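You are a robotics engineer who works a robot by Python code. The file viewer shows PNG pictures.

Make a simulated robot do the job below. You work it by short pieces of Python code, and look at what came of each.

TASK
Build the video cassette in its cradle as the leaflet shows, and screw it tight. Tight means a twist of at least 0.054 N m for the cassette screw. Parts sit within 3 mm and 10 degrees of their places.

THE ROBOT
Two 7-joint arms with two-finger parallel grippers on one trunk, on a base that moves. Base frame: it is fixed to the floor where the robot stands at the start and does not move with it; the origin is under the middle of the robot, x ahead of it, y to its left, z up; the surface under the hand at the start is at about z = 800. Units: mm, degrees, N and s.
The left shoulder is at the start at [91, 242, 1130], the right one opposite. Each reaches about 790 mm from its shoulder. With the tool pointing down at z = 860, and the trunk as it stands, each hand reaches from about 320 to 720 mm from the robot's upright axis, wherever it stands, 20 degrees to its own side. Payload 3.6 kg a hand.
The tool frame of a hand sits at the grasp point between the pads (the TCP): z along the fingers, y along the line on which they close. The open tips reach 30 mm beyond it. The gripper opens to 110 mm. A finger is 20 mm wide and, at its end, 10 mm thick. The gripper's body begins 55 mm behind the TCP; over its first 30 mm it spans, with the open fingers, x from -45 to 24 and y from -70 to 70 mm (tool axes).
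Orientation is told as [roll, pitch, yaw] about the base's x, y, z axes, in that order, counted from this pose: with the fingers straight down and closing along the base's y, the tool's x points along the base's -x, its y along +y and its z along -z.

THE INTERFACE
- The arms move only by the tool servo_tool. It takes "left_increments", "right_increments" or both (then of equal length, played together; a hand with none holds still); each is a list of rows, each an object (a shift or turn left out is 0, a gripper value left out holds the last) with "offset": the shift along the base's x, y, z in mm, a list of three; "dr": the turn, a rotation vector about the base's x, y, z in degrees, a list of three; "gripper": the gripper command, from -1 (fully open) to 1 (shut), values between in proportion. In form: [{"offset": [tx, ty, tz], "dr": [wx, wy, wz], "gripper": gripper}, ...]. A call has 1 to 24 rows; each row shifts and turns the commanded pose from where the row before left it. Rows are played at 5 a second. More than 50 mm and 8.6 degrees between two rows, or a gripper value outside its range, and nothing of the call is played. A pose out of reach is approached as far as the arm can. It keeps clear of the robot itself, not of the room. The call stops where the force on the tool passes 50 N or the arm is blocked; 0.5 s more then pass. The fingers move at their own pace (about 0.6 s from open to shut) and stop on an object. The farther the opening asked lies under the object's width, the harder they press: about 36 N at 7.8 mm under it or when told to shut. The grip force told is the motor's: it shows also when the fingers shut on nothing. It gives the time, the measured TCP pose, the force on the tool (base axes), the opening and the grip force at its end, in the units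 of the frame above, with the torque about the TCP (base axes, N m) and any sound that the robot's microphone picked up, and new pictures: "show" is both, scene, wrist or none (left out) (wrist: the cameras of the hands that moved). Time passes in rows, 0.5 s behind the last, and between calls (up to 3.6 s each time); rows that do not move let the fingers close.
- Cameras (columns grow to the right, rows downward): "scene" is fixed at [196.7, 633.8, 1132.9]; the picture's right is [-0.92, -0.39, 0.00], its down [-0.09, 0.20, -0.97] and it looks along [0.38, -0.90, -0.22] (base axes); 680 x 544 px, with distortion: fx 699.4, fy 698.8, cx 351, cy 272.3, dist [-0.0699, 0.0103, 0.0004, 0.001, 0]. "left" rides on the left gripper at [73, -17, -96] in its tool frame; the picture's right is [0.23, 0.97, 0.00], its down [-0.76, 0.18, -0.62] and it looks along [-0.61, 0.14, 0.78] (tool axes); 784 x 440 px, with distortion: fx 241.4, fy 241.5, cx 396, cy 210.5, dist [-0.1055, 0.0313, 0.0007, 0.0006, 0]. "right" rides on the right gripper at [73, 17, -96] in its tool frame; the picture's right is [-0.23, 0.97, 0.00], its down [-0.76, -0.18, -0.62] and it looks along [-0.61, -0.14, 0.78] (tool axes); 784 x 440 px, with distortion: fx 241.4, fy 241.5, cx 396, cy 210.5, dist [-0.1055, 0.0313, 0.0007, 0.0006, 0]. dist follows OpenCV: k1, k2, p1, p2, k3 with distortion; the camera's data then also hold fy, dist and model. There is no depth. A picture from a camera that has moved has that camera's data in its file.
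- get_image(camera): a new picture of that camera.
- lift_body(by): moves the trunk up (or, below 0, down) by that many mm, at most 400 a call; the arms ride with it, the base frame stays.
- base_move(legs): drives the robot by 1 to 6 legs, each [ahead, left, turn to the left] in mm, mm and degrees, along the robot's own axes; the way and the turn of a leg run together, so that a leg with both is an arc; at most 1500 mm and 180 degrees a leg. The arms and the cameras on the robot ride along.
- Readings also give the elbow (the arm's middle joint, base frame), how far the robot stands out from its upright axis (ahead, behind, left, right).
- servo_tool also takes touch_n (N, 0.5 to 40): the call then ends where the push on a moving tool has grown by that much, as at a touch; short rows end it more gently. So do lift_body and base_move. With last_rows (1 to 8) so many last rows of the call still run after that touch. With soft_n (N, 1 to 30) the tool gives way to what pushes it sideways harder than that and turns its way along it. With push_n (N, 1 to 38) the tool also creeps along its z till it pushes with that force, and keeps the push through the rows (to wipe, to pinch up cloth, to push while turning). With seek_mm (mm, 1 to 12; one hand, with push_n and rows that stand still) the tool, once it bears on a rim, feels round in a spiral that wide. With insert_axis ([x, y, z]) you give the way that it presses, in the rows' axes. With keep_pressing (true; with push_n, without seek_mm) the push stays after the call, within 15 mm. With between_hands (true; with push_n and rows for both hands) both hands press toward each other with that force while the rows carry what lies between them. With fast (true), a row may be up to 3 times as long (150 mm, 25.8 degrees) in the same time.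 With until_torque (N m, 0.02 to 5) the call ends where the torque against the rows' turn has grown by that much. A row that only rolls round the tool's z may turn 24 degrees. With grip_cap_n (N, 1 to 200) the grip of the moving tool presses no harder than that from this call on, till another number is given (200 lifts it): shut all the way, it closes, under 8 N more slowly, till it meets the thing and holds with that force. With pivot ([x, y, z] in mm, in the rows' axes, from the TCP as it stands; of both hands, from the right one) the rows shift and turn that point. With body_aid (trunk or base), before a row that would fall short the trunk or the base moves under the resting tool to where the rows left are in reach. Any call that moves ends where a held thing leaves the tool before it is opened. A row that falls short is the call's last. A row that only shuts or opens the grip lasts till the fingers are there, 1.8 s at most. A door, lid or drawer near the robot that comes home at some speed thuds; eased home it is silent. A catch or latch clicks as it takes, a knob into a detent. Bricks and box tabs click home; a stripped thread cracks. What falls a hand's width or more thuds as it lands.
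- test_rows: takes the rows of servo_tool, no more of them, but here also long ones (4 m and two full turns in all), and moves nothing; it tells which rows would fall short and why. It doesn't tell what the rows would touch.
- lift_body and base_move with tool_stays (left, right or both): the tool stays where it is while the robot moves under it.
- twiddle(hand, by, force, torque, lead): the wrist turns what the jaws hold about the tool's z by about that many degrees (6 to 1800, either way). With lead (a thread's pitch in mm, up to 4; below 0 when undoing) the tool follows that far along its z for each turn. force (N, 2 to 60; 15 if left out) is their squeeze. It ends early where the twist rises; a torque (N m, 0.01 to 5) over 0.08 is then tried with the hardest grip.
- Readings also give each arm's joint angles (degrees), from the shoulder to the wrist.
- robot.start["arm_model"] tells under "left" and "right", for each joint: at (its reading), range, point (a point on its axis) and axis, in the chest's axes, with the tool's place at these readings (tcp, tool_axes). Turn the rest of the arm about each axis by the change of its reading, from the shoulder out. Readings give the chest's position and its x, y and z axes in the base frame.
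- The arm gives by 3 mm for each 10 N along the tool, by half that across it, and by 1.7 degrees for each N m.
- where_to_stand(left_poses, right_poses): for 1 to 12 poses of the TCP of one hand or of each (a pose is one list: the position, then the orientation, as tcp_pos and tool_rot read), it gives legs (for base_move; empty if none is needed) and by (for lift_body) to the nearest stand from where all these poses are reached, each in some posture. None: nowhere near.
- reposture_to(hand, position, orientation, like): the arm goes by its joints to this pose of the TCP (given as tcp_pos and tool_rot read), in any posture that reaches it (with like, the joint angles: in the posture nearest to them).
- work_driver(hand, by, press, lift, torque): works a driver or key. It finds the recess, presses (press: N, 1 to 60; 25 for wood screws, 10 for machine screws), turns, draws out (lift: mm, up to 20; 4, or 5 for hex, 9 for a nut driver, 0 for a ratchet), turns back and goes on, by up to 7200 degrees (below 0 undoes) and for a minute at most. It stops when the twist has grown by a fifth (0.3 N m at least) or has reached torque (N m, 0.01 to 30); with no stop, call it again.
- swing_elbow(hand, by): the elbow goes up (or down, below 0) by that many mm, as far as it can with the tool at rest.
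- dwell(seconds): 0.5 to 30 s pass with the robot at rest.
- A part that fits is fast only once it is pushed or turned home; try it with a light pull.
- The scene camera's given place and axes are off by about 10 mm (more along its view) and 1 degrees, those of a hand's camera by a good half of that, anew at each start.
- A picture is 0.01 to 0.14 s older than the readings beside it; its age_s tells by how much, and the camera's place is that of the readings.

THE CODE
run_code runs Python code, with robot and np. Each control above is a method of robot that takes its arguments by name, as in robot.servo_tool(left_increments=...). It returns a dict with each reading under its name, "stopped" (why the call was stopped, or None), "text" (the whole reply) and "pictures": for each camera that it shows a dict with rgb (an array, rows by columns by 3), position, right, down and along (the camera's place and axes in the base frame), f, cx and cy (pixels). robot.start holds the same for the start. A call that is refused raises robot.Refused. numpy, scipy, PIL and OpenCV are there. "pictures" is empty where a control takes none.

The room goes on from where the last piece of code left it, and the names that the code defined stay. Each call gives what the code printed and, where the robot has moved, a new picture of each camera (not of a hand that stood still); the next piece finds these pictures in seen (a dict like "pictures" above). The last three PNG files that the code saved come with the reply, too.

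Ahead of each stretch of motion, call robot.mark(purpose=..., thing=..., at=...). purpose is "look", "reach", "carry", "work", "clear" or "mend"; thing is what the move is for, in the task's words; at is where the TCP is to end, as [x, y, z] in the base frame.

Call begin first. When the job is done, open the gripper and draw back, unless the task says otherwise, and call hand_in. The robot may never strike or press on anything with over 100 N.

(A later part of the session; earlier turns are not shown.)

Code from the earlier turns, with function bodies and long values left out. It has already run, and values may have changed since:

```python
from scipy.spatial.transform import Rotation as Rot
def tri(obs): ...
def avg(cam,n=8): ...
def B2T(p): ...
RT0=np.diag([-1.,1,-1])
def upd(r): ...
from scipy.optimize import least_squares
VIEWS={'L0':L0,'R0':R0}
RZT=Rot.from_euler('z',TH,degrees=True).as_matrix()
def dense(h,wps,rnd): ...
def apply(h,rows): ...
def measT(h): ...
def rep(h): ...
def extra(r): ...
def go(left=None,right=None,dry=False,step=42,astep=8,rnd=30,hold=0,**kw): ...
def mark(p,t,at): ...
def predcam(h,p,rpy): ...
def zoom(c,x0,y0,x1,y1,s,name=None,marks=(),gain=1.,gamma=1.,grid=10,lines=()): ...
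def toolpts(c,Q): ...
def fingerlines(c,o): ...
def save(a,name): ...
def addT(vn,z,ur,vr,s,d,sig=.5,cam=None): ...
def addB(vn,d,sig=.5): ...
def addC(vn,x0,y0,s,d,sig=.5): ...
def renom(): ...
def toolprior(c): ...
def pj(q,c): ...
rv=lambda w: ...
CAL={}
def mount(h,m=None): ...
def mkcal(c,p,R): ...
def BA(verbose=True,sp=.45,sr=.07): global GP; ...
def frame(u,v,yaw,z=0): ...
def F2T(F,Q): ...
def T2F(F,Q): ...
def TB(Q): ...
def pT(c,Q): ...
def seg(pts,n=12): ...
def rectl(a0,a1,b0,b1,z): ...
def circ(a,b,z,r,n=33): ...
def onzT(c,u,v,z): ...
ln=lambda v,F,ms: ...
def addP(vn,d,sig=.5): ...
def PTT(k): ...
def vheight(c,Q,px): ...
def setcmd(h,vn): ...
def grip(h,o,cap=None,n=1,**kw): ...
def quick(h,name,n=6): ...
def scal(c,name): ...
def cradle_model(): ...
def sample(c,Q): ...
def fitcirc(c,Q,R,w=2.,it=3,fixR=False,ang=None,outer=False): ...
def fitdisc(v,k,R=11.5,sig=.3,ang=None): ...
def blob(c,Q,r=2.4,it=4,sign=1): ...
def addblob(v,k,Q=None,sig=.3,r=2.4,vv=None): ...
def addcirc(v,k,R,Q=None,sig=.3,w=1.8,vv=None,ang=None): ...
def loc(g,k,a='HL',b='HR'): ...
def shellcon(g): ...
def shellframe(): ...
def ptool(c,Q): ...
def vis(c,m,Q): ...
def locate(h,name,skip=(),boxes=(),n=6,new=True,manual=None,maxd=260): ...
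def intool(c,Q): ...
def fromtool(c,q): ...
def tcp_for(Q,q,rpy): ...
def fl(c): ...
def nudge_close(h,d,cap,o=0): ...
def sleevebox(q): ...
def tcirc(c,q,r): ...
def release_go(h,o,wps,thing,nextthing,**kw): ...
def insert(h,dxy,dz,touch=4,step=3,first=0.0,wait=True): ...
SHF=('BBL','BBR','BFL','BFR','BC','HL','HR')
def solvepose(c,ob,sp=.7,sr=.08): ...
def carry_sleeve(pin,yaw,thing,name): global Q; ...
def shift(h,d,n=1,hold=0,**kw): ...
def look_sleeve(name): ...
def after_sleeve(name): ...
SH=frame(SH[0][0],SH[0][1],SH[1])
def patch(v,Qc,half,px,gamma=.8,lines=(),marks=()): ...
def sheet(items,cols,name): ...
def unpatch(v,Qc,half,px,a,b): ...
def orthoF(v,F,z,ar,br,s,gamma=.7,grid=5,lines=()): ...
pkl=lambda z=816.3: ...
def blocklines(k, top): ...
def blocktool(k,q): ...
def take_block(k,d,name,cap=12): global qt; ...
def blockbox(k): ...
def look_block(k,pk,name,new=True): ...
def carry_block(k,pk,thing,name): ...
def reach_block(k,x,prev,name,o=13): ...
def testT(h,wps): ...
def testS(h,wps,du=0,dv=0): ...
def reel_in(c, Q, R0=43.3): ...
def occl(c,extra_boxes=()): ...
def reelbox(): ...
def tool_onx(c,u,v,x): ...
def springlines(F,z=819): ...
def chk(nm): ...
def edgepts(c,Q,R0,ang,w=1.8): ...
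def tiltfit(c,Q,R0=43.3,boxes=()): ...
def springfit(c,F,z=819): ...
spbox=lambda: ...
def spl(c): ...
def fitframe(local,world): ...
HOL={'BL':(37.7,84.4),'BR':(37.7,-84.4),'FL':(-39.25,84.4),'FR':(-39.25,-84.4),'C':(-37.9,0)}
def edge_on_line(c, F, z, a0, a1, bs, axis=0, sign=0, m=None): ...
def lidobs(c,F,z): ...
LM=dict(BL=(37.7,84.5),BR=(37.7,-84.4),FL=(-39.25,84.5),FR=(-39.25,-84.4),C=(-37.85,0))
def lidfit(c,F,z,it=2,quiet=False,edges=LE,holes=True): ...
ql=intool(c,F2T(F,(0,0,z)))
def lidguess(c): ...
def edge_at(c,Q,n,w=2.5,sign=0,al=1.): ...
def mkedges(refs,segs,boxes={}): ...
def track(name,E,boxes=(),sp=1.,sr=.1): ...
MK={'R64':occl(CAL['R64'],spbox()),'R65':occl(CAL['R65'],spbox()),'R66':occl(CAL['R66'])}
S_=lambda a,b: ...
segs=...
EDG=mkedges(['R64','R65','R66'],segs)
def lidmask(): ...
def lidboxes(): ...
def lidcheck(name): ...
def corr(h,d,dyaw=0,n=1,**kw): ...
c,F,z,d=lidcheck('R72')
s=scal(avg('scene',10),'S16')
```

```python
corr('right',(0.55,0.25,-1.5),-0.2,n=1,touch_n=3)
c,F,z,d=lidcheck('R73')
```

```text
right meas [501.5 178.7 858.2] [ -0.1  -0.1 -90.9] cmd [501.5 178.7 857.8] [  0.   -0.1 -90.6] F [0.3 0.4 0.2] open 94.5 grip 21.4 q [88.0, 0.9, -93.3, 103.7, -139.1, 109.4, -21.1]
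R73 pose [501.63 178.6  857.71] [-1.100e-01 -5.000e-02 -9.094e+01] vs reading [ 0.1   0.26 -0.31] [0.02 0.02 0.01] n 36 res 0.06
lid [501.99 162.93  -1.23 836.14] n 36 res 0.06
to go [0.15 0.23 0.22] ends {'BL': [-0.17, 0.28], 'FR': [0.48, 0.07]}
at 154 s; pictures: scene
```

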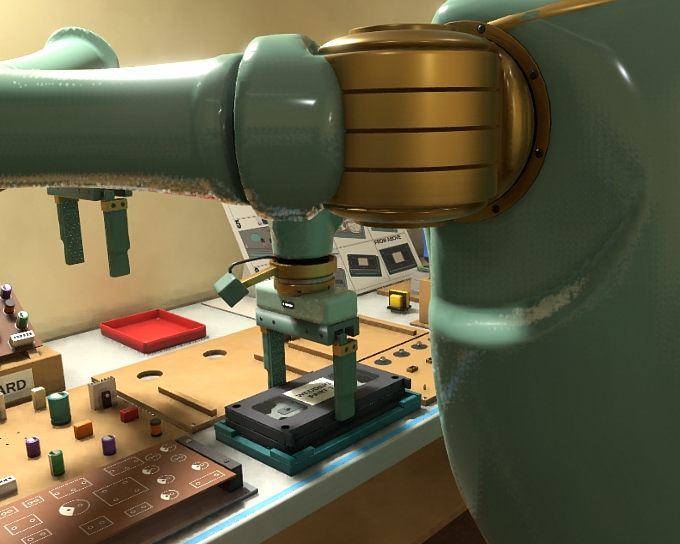

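```python
r=insert('right',(0.15,0.15),4,touch=6,step=1.0,first=.5)
c,F,z,d=lidcheck('R74')
s=scal(avg('scene',10),'S17'); zoom(s,210,345,430,480,6,'b.png',gamma=.55)
zoom(c,225,0,485,260,4,'a.png',gamma=.7)
```

```text
>> right joints allow a turn about the tool's z of: [210.0, -170.0]
right meas [502.4 177.8 858. ] [  0.   -0.1 -90.9] cmd [501.8 178.7 853.7] [ -0.1  -0.  -90.9] F [-1.2 -0.5  2.8] open 94.5 grip 21.0 q [87.9, 1.0, -93.4, 103.6, -139.2, 109.2, -21.1]
R74 pose [502.4  178.17 856.64] [ -0.    -0.11 -90.91] vs reading [ 0.34  0.46 -0.96] [0.   0.02 0.  ] n 34 res 0.08
lid [502.84 162.5   -1.22 835.12] n 37 res 0.12
to go [-0.7   0.66  0.21] ends {'BL': [-1.01, 0.71], 'FR': [-0.39, 0.51]}
at 155 s; pictures: scene, b.png, a.png
```

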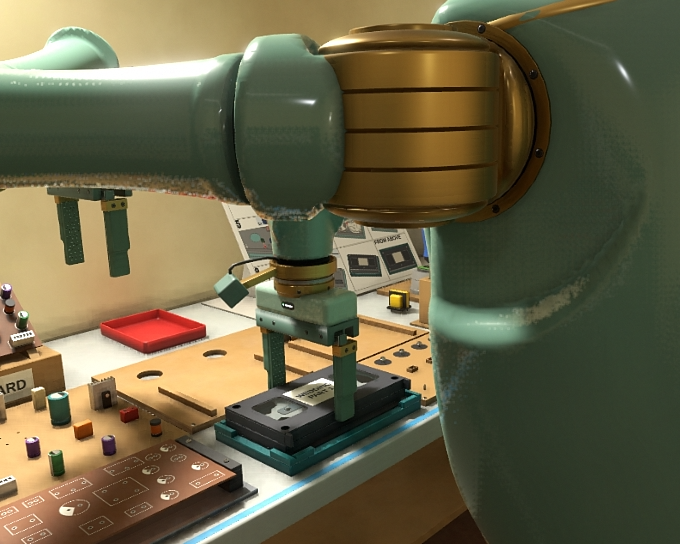

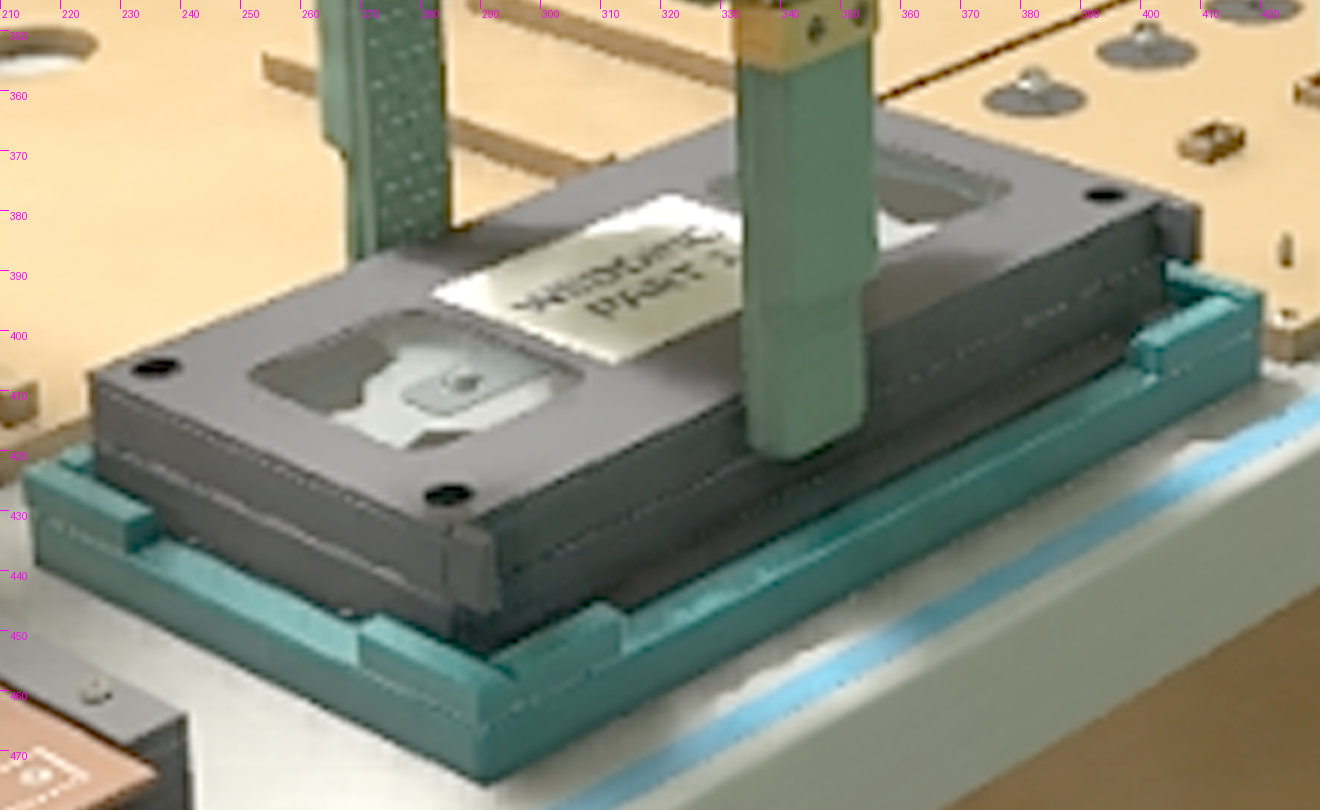

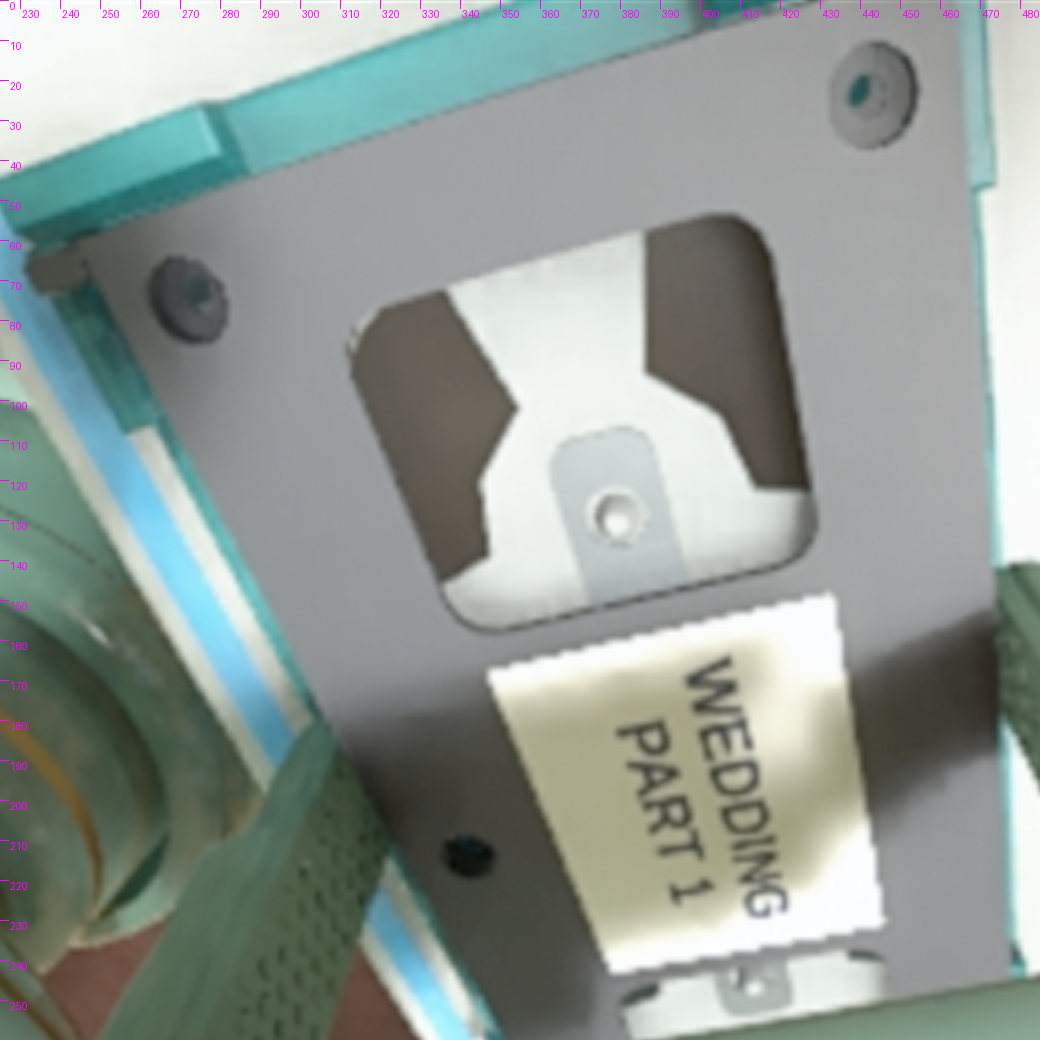

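```python
c=quick('right','R75',n=16); c,F,z,d=lidcheck('R75')
ims=[]
for k in('BL','FL','C'):
    a,b=HOL[k]
    for zz in(829.0,):
        lc=T2F(SH,F2T(F,(*LM[k],0)))
        ims.append(orthoF(c,SH,zz,(a-7,a+7),(b-7,b+7),36,gamma=.7 if k!='C' else .4,grid=1,lines=[circ(a,b,0,1.5),circ(lc[0],lc[1],0,2.)]))
        ims.append(orthoF(c,SH,zz,(a-7,a+7),(b-7,b+7),36,gamma=.7 if k!='C' else .4,grid=1))
save(np.vstack([np.hstack(ims[0::2]),np.hstack(ims[1::2])]),'a.png')
```

```text
R75 pose [502.41 178.17 856.65] [-1.000e-02 -1.100e-01 -9.091e+01] vs reading [ 0.34  0.47 -0.95] [0.   0.03 0.  ] n 34 res 0.09
lid [502.83 162.5   -1.22 835.13] n 37 res 0.13
to go [-0.68  0.66  0.21] ends {'BL': [-1.0, 0.71], 'FR': [-0.37, 0.51]}
at 155 s; pictures: a.png
```

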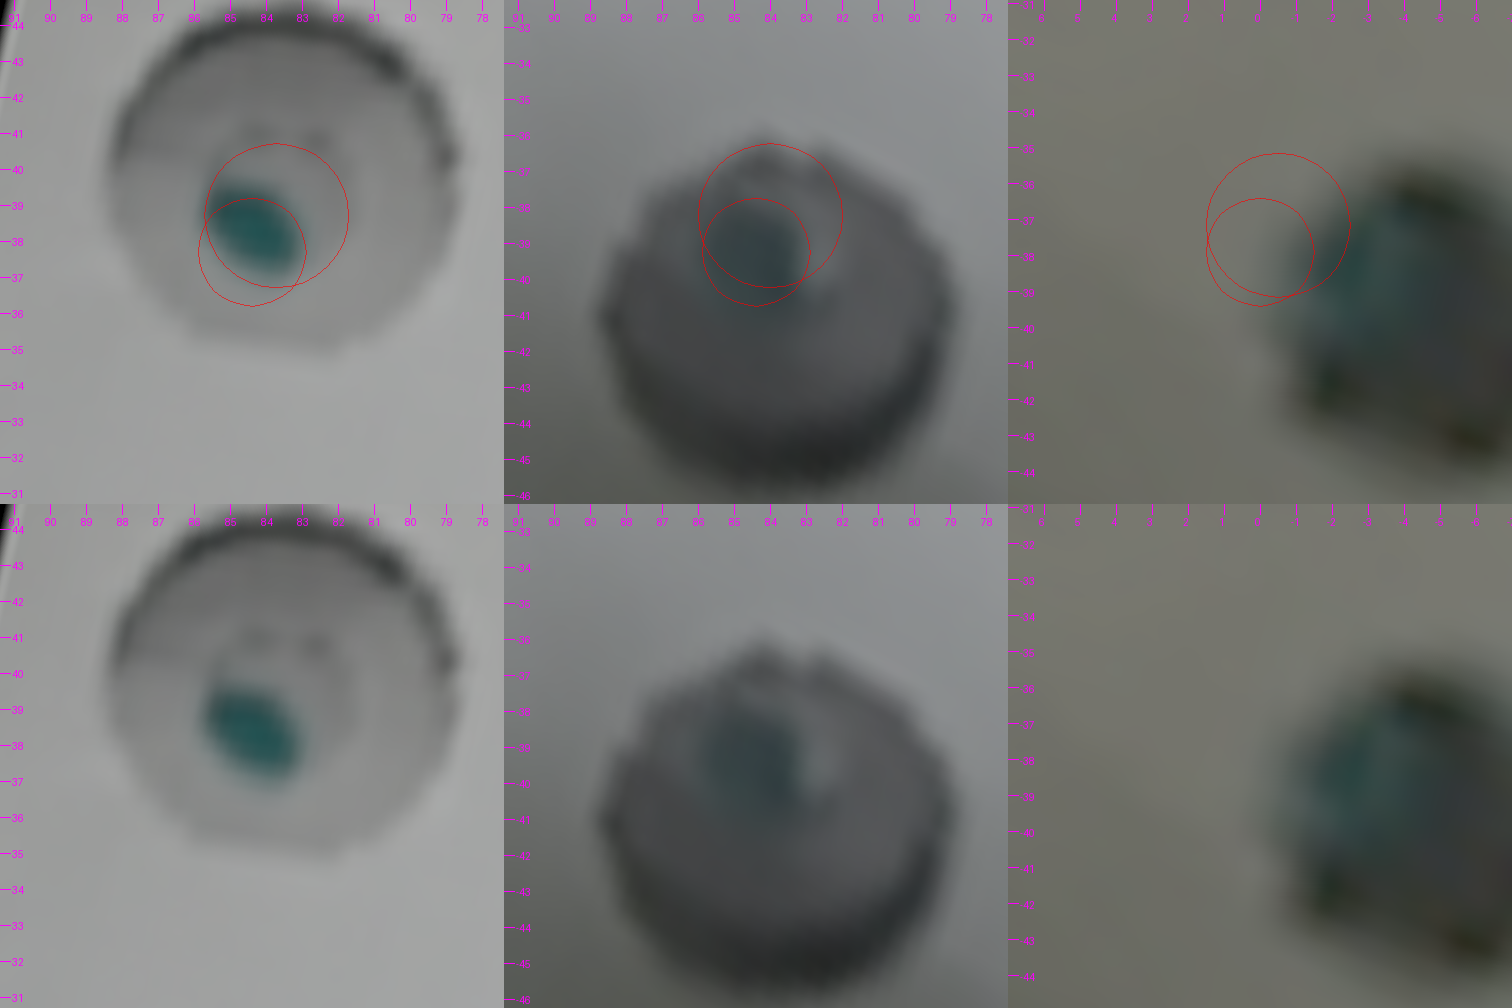

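```python
mark('carry','top shell',(501.8,178.8,856.8))
corr('right',(-0.1,0.15,3.0),0.0,n=2)
c,F,z,d=lidcheck('R76')
```

```text
right meas [500.7 178.  858. ] [ -0.1  -0.1 -90.9] cmd [502.3 178.3 859.6] [ -0.   -0.1 -90.9] F [ 0.5  0.1 -0.1] open 94.5 grip 21.2 q [88.1, 1.0, -93.3, 103.7, -139.0, 109.3, -21.1]
R76 pose [502.26 178.33 857.98] [-6.000e-02 -4.000e-02 -9.091e+01] vs reading [ 0.87  0.47 -0.36] [ 0.   -0.01  0.  ] n 35 res 0.08
lid [502.66 162.66  -1.19 836.48] n 36 res 0.05
to go [-0.51  0.5   0.18] ends {'BL': [-0.78, 0.53], 'FR': [-0.24, 0.37]}
at 156 s; pictures: scene
```

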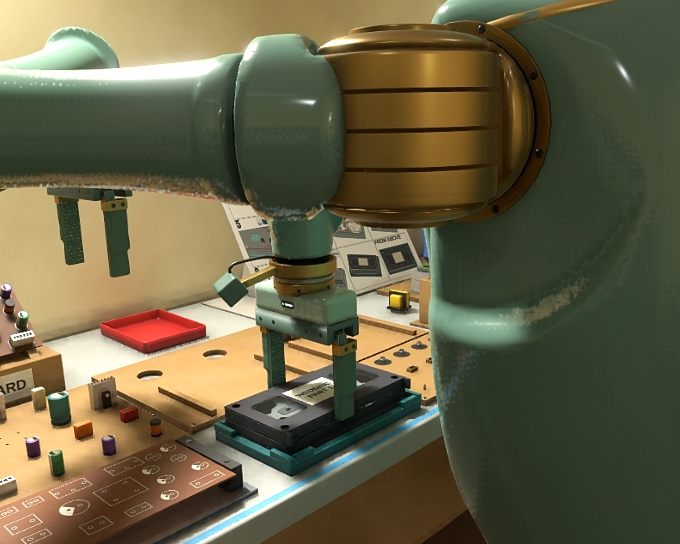

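```python
corr('right',(-0.4,0.45,-0.9),0.08,n=1)
c,F,z,d=lidcheck('R77')
```

```text
right meas [500.4 178.6 856.6] [ -0.1  -0.1 -90.9] cmd [501.9 178.8 857.1] [ -0.1  -0.  -90.8] F [-0.9 -0.2 -0.8] open 94.5 grip 21.2 q [88.0, 0.8, -93.4, 103.7, -139.1, 109.3, -21.0]
R77 pose [501.52 179.26 857.04] [-1.100e-01 -8.000e-02 -9.095e+01] vs reading [ 1.21  0.35 -0.01] [-0.    0.   -0.01] n 37 res 0.07
lid [501.89 163.57  -1.23 835.54] n 37 res 0.08
to go [ 0.25 -0.41  0.22] ends {'BL': [-0.07, -0.36], 'FR': [0.57, -0.57]}
at 157 s; pictures: scene
```

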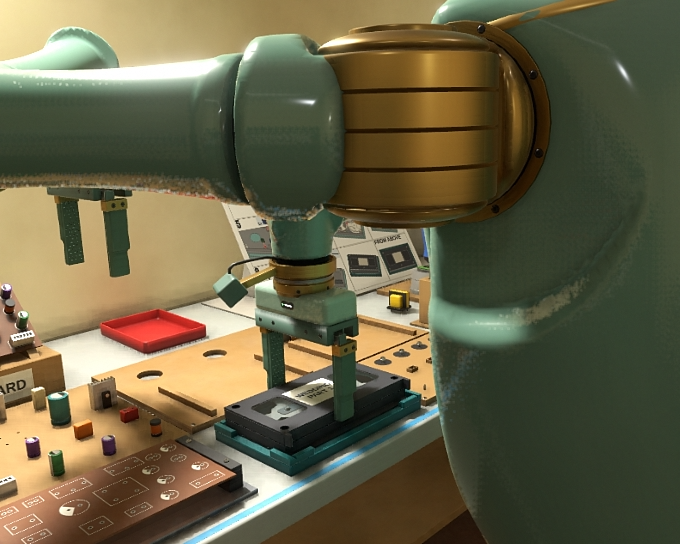

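```python
corr('right',(0.12,-0.2,-0.3),0.12,n=1)
c,F,z,d=lidcheck('R78')
```

```text
right meas [500.9 178.5 856.1] [ -0.1  -0.1 -90.9] cmd [501.6 179.1 856.7] [ -0.1  -0.1 -90.8] F [ 0.2 -0.7 -0.1] open 94.5 grip 21.0 q [87.9, 0.8, -93.4, 103.6, -139.1, 109.2, -21.0]
R78 pose [501.76 179.1  856.5 ] [-1.100e-01 -9.000e-02 -9.098e+01] vs reading [ 0.98  0.24 -0.05] [-0.    0.01 -0.02] n 38 res 0.08
lid [502.11 163.42  -1.26 834.95] n 37 res 0.08
to go [ 0.03 -0.25  0.25] ends {'BL': [-0.34, -0.18], 'FR': [0.4, -0.43]}
at 157 s; pictures: scene
```

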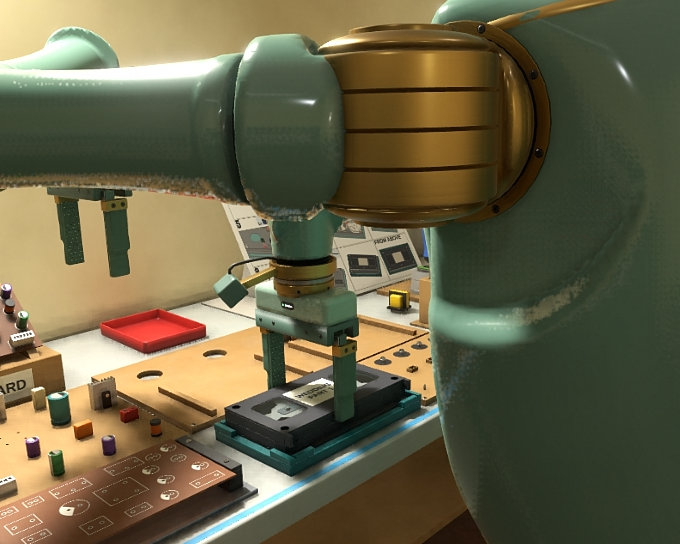

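```python
Q1=PTT('d1'); Q2=PTT('d2'); print(Q1,Q2)
def seeing(Q,maxd=200):
    out=[]
    for v,c in CAL.items():
        if v[0]=='S': continue
        d=np.linalg.norm(B2T(c['position'])-Q)
        if d<maxd and vis(c,occl(c),circ(Q[0],Q[1],Q[2]+3,8,9)).all():
            C=B2T(c['position'])-Q; out.append((v,int(d),int(np.degrees(np.arctan2(np.hypot(*C[:2]),C[2]))),int(np.degrees(np.arctan2(C[1],C[0])))))
    return out
print(seeing(Q1,290))
sheet([patch(v,Q1+[0,0,3],13,400,gamma=.8) for v in ['R67','R68','R69','R61','R24','R36','R19','S0']],4,'a.png')
```

```text
[554.44961828  27.44188164 805.921405  ] [553.66377125 -12.3654573  805.92170405]
[('R4', 249, 45, -160), ('R13', 174, 38, 138), ('R14', 174, 37, 138), ('R19', 166, 34, 153), ('R20', 166, 33, 153), ('R21', 227, 44, 117), ('R22', 226, 44, 118), ('R23', 216, 47, 117), ('R31', 155, 27, 113), ('R32', 157, 27, 113), ('R36', 147, 19, 124), ('R37', 147, 19, 125), ('R61', 281, 59, 4), ('R62', 281, 59, 4), ('R63', 281, 59, 4), ('R67', 186, 36, -7), ('R68', 179, 37, 1), ('R69', 176, 38, 1)]
at 157 s; pictures: a.png
```

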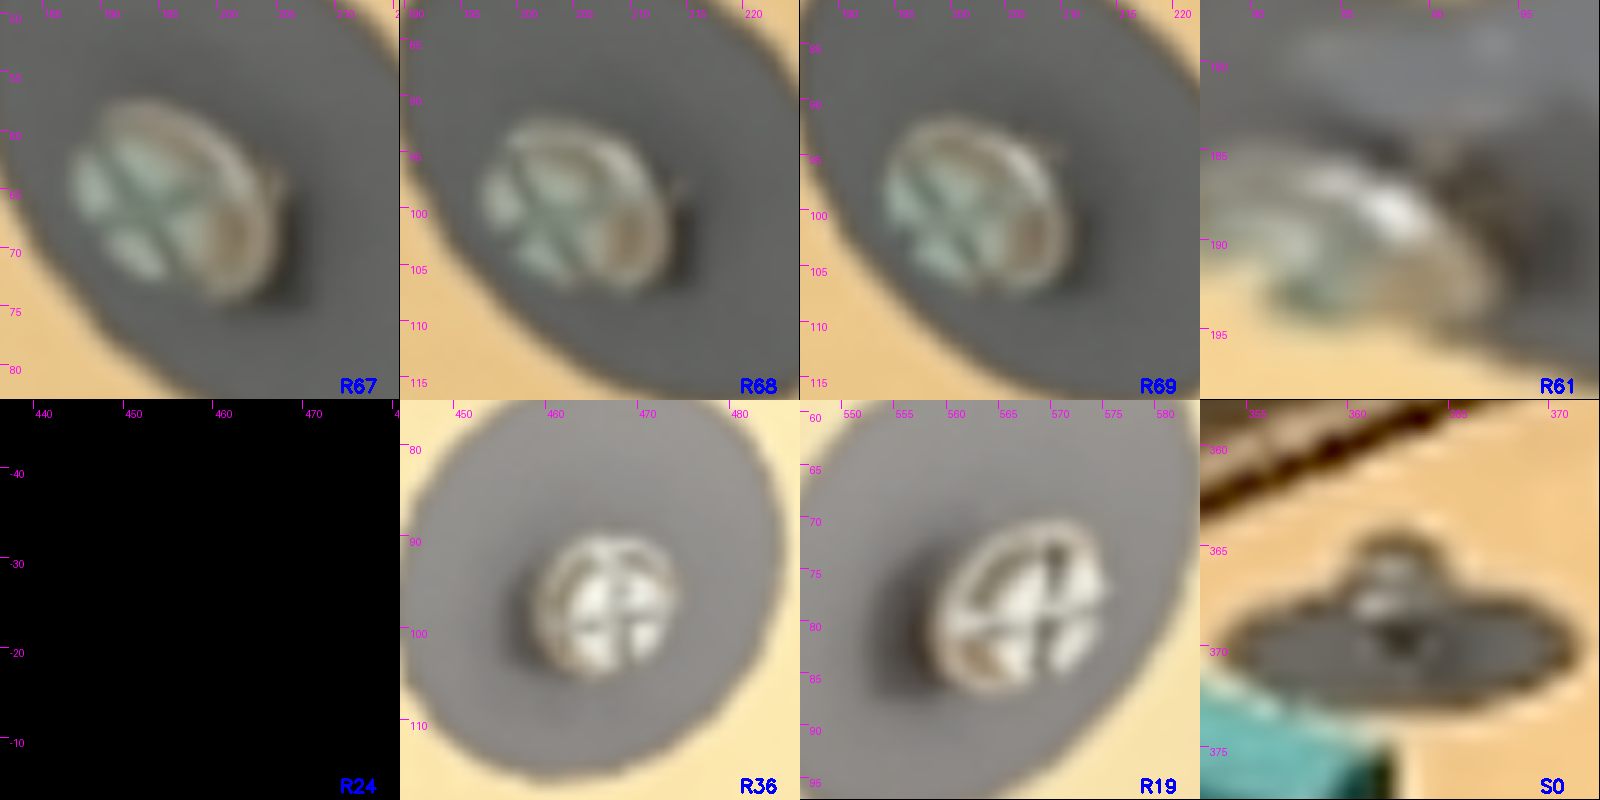

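```python
X,e=tri([(CAL['R67'],193.3,66.5),(CAL['R68'],202.7,100.3),(CAL['R69'],199.8,100.5),(CAL['R36'],467.7,98.8),(CAL['R19'],569,79)]); print(B2T(X).round(2),e)
def prof(Q,rs): return [circ(Q[0],Q[1],z,r) for z,r in rs]
rs=[(805.9,1.5),(808.3,3.9),(809.9,3.9),(811.3,2.6)]
Q=B2T(X)
sheet([patch(v,Q1+[0,0,3],11,400,gamma=.8,lines=prof(Q,rs)) for v in ['R67','R68','R23','R21','R13','R36','R19','S0']],4,'a.png')
sheet([patch(v,Q2+[0,0,3],11,400,gamma=.8,lines=prof(Q2,rs)) for v in ['R67','R68','R61','R62','R24','R36','R19','S0']],4,'b.png')
```

```text
[554.37  27.69 812.68] [array([0.2, 0. ]), array([0.1, 0.4]), array([-0.,  0.]), array([-0.2, -0.4]), array([ 0.3, -0.1])]
at 157 s; pictures: a.png, b.png
```

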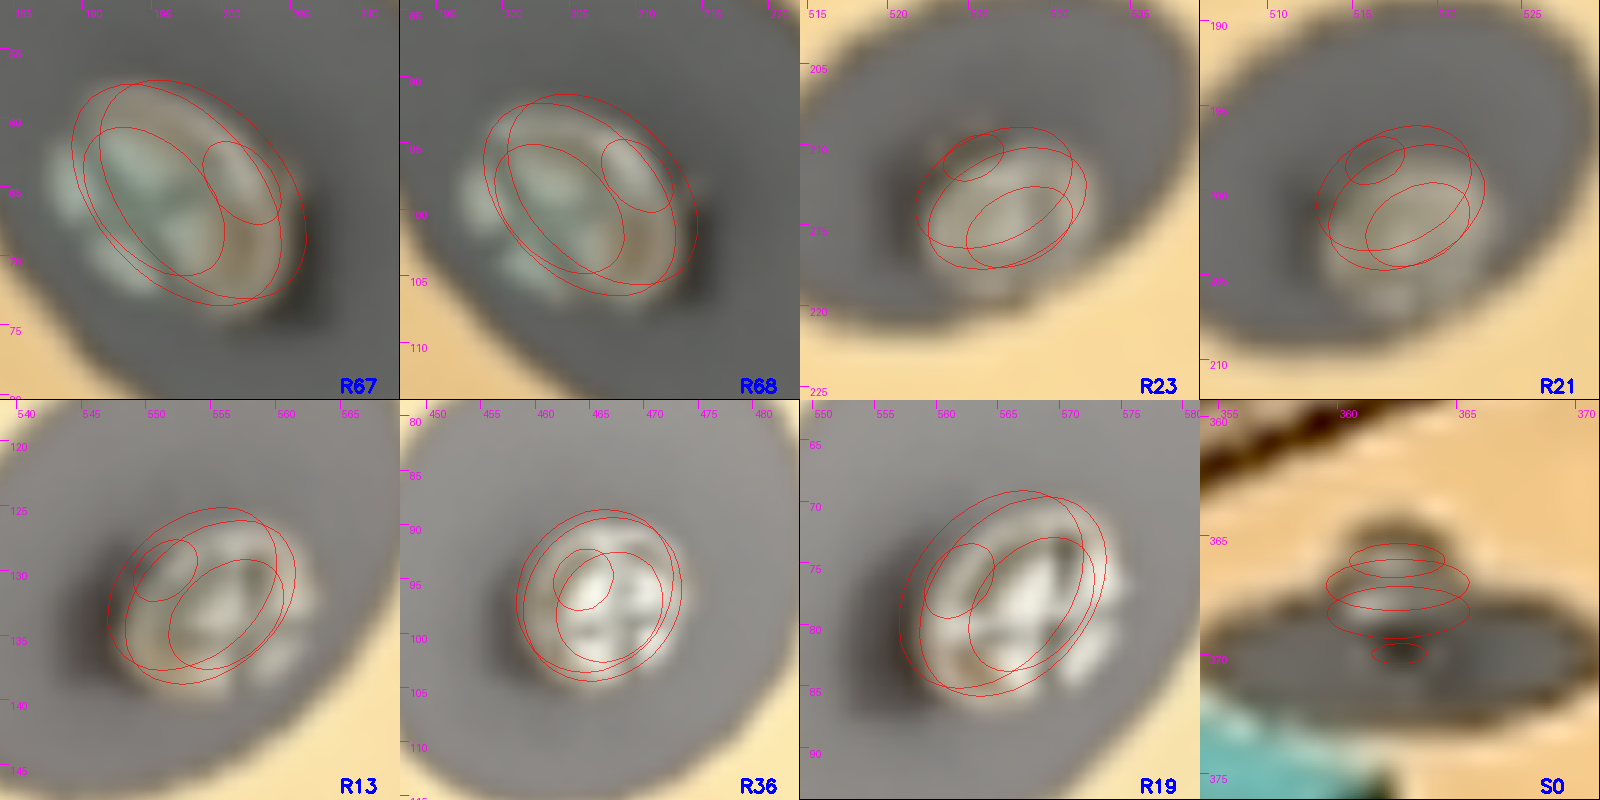

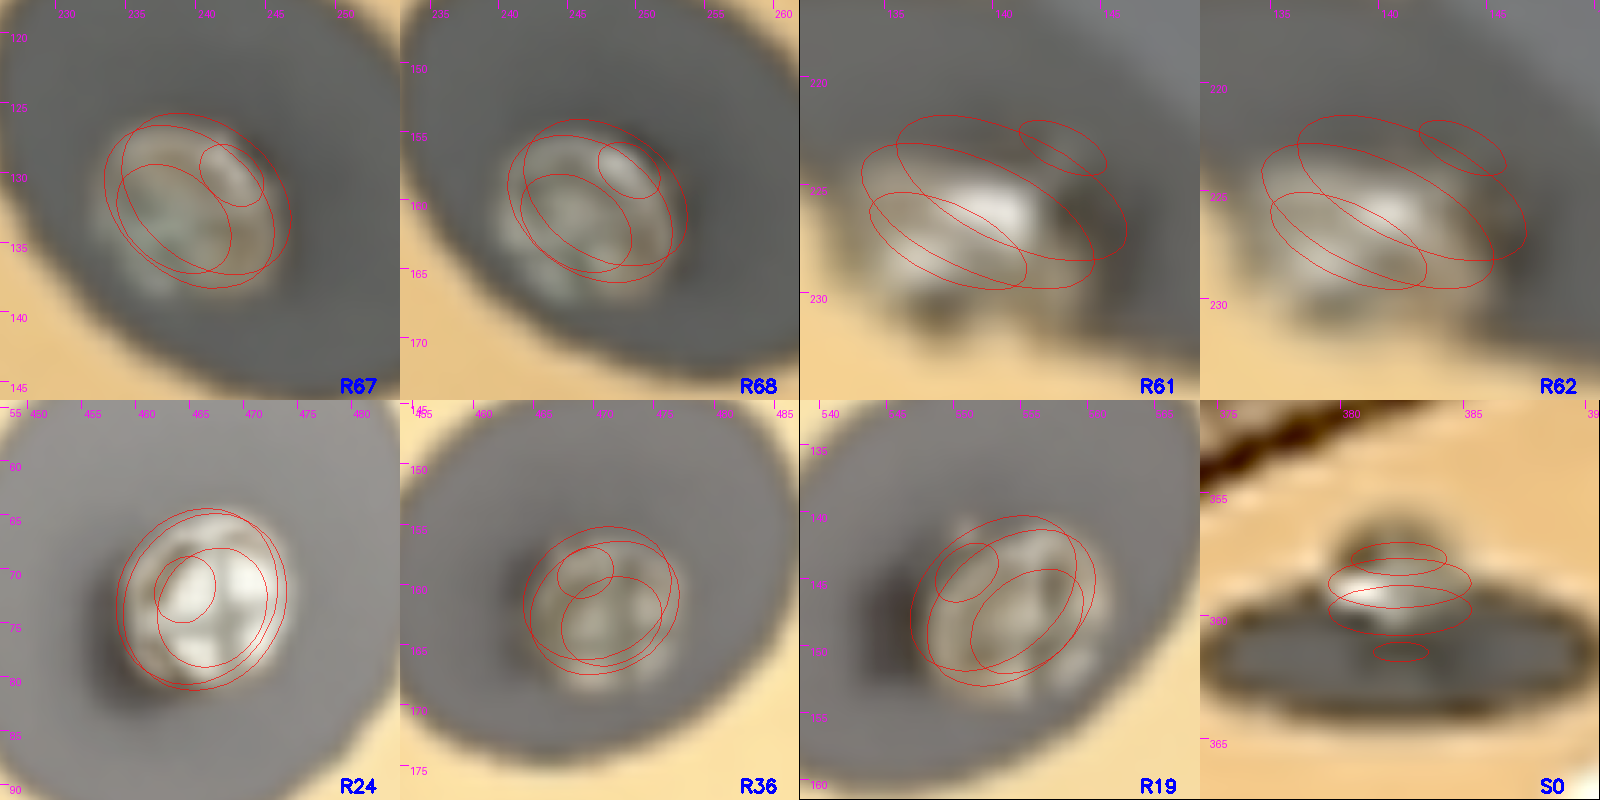

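```python
mark('clear','top shell',(502,179,880))
r=grip('right',105,cap=200)
go(right=[((501.8,179.1,876),None,None)],step=20)
quick('right','R79',n=10)
LF=frame(502.11,163.42,-1.26)
def lidboxesW(c,F,z=835):
    return [intool(c,F2T(F,[[a,b,z] for a in(a0,a1) for b in(b0,b1)])) for a0,a1,b0,b1 in((-48.5,-24,-94,94),(24,48,-94,94),(-48,48,78,94),(-48,48,-94,36.5))]
c=track('R79',EDG,boxes=lidboxesW(CAL['R79'],LF)); F,z=lidfit(c,LF,835)
print({k:(F2T(SH,(*HOL[k],0))-F2T(F,(*LM[k],0)))[:2].round(2).tolist() for k in HOL})
ims=[]
for k in('BL','FL','C'):
    a,b=HOL[k]; lc=T2F(SH,F2T(F,(*LM[k],0)))
    ims.append(orthoF(c,SH,829,(a-7,a+7),(b-7,b+7),30,gamma=.7 if k!='C' else .4,grid=1,lines=[circ(a,b,0,1.5),circ(lc[0],lc[1],0,2.)]))
save(np.hstack(ims),'a.png')
```

```text
>> right joints allow a turn about the tool's z of: [210.0, -160.0]
right meas [500.9 179.3 855.9] [ -0.1  -0.1 -90.4] cmd [501.8 179.1 856.5] [ -0.1  -0.1 -91. ] F [0.1 0.6 0.4] open 105.4 grip 0.1 q [88.0, 0.9, -93.5, 103.7, -139.0, 109.1, -21.4]
  >> right joints allow a turn about the tool's z of: [210.0, -160.0]
right meas [499.2 179.8 875.4] [ -0.1  -0.1 -90.4] cmd [501.8 179.1 876. ] [ -0.1  -0.1 -91. ] F [-0.  -0.5 -0.1] open 105.4 grip 0.0 q [90.1, 0.8, -92.1, 104.5, -137.4, 110.6, -21.5]
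R79 pose [500.95 179.09 874.82] [-1.000e-02 -6.000e-02 -9.046e+01] vs reading [ 0.54  0.59 -0.43] [ 0.    0.   -0.04] n 38 res 0.06
lid [502.09 163.34  -1.18 834.84] n 43 res 0.1
{'BL': [-0.2, -0.16], 'BR': [0.32, -0.07], 'FL': [-0.2, -0.39], 'FR': [0.31, -0.3], 'C': [0.01, -0.29]}
at 158 s; pictures: scene, right, a.png
```

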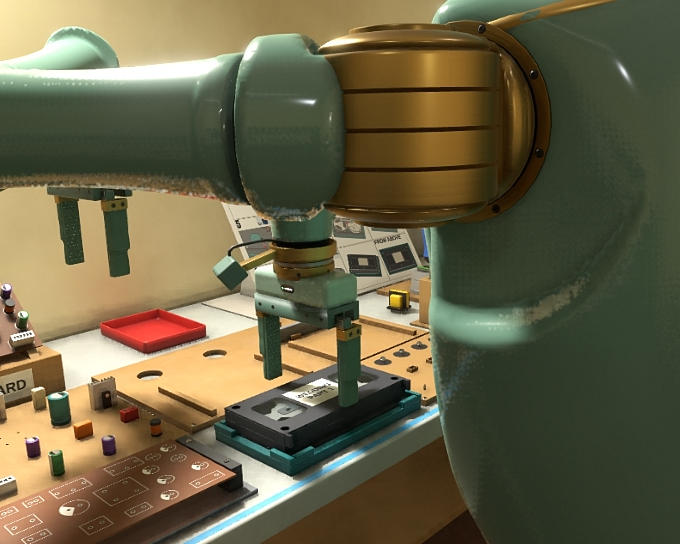

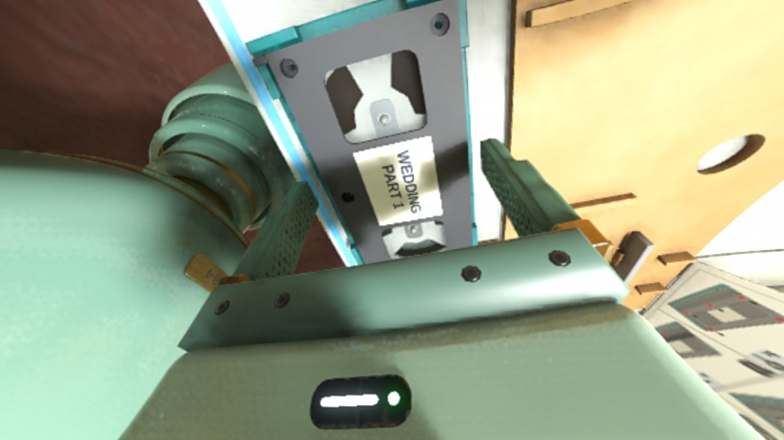

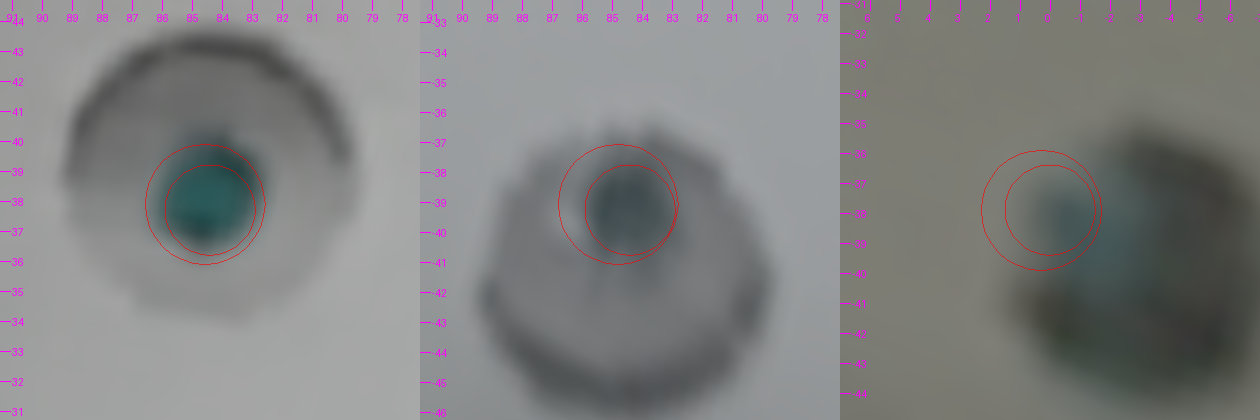

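```python
LF=F; LZ=834.9
SX=4.0
def scrpos(k): 
    Q=PTT(k); return np.array([Q[0]+.2,Q[1]-SX,0])
P=scrpos('d1'); mark('reach','screw',(P[0],P[1],840))
go(right=[((P[0]-4,P[1]+10,880),(0,0,-91),18),((P[0],P[1],868),(0,0,-91),18),((P[0],P[1],848.5),(0,0,-91),18)],step=30,rnd=20)
c=locate('right','R80',skip=SHF)
rs=[(809.4,3.8),(813.2,3.0)]
print(intool(c,PTT('d1')+[0,0,7]).round(2))
zoom(c,330,110,450,230,8,'a.png',gamma=.7,lines=[pT(c,l) for l in prof(PTT('d1'),rs)])
```

```text
>> right joints allow a turn about the tool's z of: [220.0, -150.0]
right meas [553.7  24.1 851.7] [ -0.2  -0.2 -90.9] cmd [554.6  23.4 848.5] [  0.   0. -91.] F [ 0.1 -0.4 -0.8] open 17.6 grip 0.1 q [88.2, 29.8, -92.7, 116.4, -137.4, 105.2, -34.9]
R80 pose [553.94  23.57 851.47] [ -0.17  -0.11 -90.92] vs reading [ 0.34 -0.31 -0.01] sd [0.28 0.34 0.45] vs cmd [-0.71  0.12  2.97]
    {'d1': [0.2, 0.2], 'd2': [-0.1, -0.2]}
[ 3.96  0.56 38.54]
at 160 s; pictures: scene, right, a.png
```

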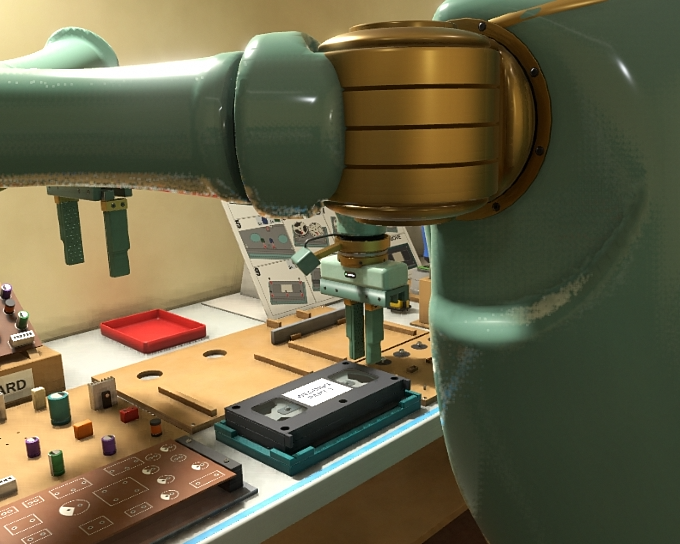

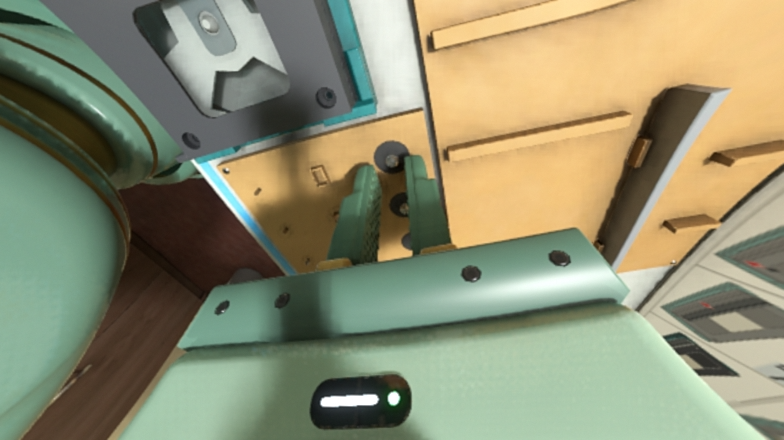

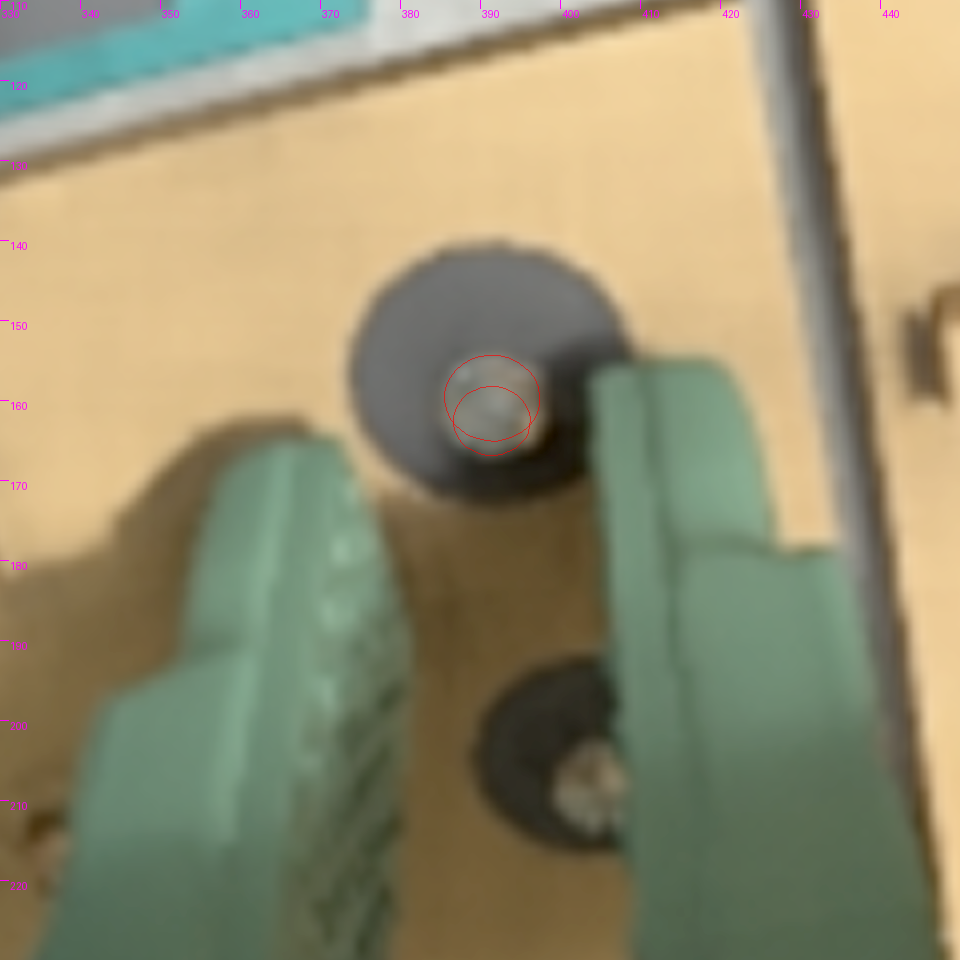

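```python
r=insert('right',(0.6,0),11.5,touch=3,step=4)
c=locate('right','R81',skip=SHF)
print(intool(c,PTT('d1')+[0,0,7]).round(2))
zoom(c,350,120,440,210,9,'a.png',gamma=.7,lines=[pT(c,l) for l in prof(PTT('d1'),rs)])
s=scal(avg('scene',10),'S18'); zoom(s,335,345,400,385,14,'b.png',gamma=.6)
```

```text
>> right joints allow a turn about the tool's z of: [220.0, -150.0]
right meas [555.7  22.5 838.4] [ -0.1  -0.2 -90.9] cmd [554.5  23.6 840. ] [ -0.2  -0.1 -90.9] F [ 0.6 -0.5  0. ] open 17.6 grip 0.3 q [86.9, 29.7, -93.6, 115.3, -138.5, 103.7, -34.9]
R81 pose [556.11  22.56 838.64] [-6.000e-02 -6.000e-02 -9.093e+01] vs reading [ 0.83  0.02 -0.11] sd [0.28 0.33 0.45] vs cmd [ 1.57 -1.01 -1.33]
    {'d1': [0.1, 0.1], 'd2': [0.2, -0.2]}
[ 4.88 -1.72 25.72]
at 162 s; pictures: scene, right, a.png, b.png
```

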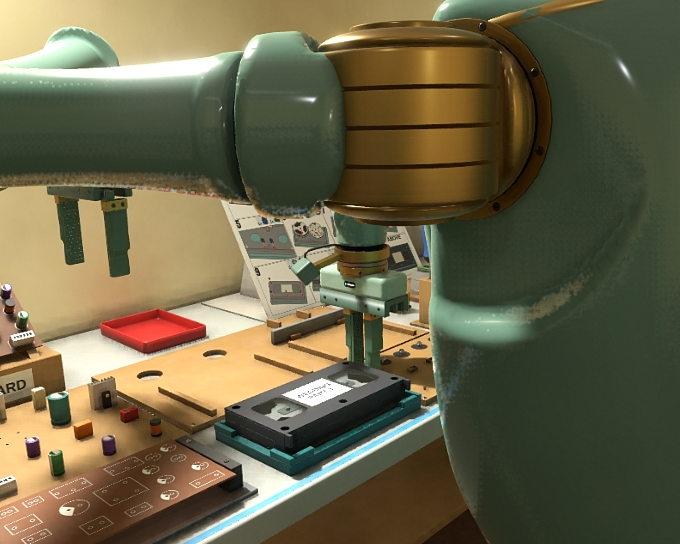

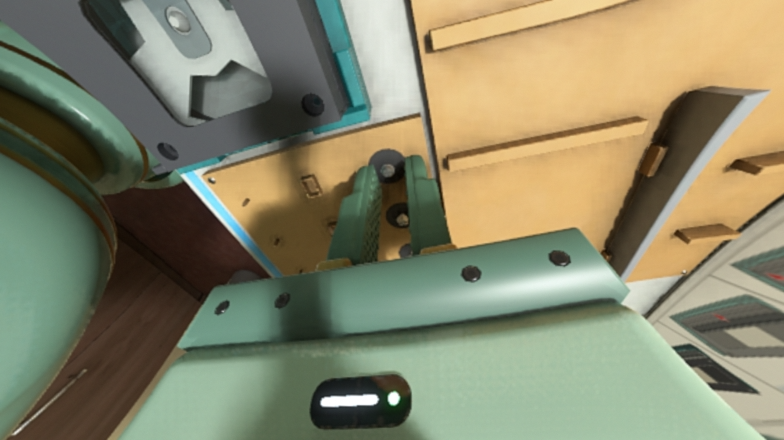

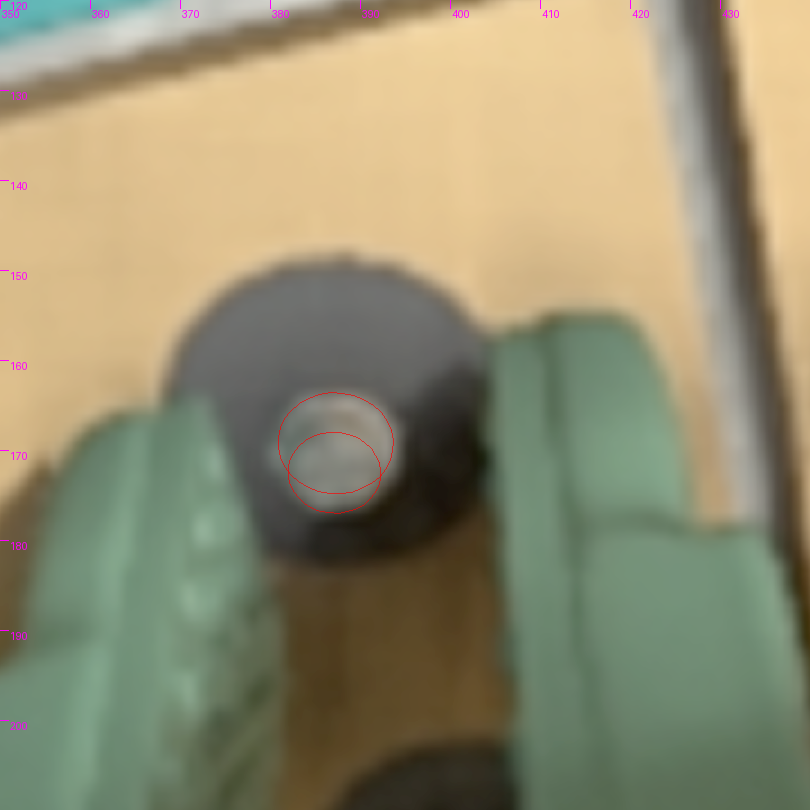

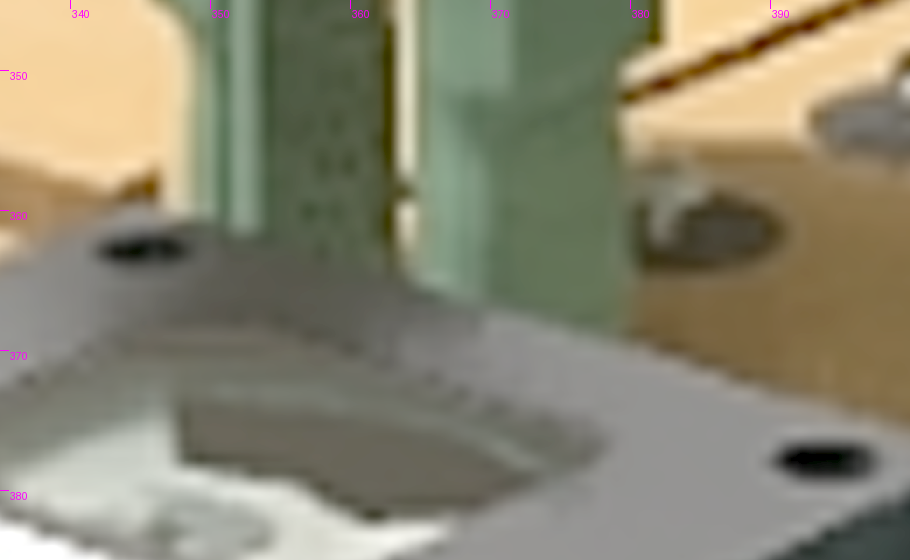

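```python
corr('right',(-1.2,0.2,1.0))
c=locate('right','R82',skip=SHF); q=intool(c,PTT('d1')+[0,0,7]); print(q.round(2))
if abs(q[1]+.2)<.7:
    r=grip('right',0,cap=12)
    c=locate('right','R83',skip=SHF); q=intool(c,PTT('d1')+[0,0,7]); print(q.round(2))
zoom(c,350,120,440,210,9,'a.png',gamma=.7,lines=[pT(c,l) for l in prof(PTT('d1'),rs)])
```

```text
right meas [555.3  23.5 840.2] [ -0.1  -0.1 -90.9] cmd [554.9  22.8 839.6] [ -0.1  -0.1 -90.9] F [0.7 0.8 0.4] open 17.6 grip 0.0 q [87.0, 29.8, -93.5, 115.6, -138.4, 103.9, -34.8]
R82 pose [555.2   22.76 840.54] [-7.000e-02 -2.000e-02 -9.093e+01] vs reading [-0.16 -0.33  0.03] sd [0.29 0.33 0.45] vs cmd [ 0.29 -0.    0.9 ]
    {'d1': [-0.2, 0.4], 'd2': [0.2, -0.3]}
[ 4.68 -0.79 27.62]
  >> right joints allow a turn about the tool's z of: [220.0, -150.0]
right meas [555.5  23.5 840.3] [ -0.3  -0.2 -90.9] cmd [555.2  22.8 840.5] [ -0.1  -0.  -90.9] F [-1.5 -0.6  0.9] open 6.4 grip 25.9 q [87.0, 29.7, -93.5, 115.4, -138.1, 103.9, -35.0]
no features
[ 4.82 -1.12 27.24]
at 163 s; pictures: scene, right, a.png
```

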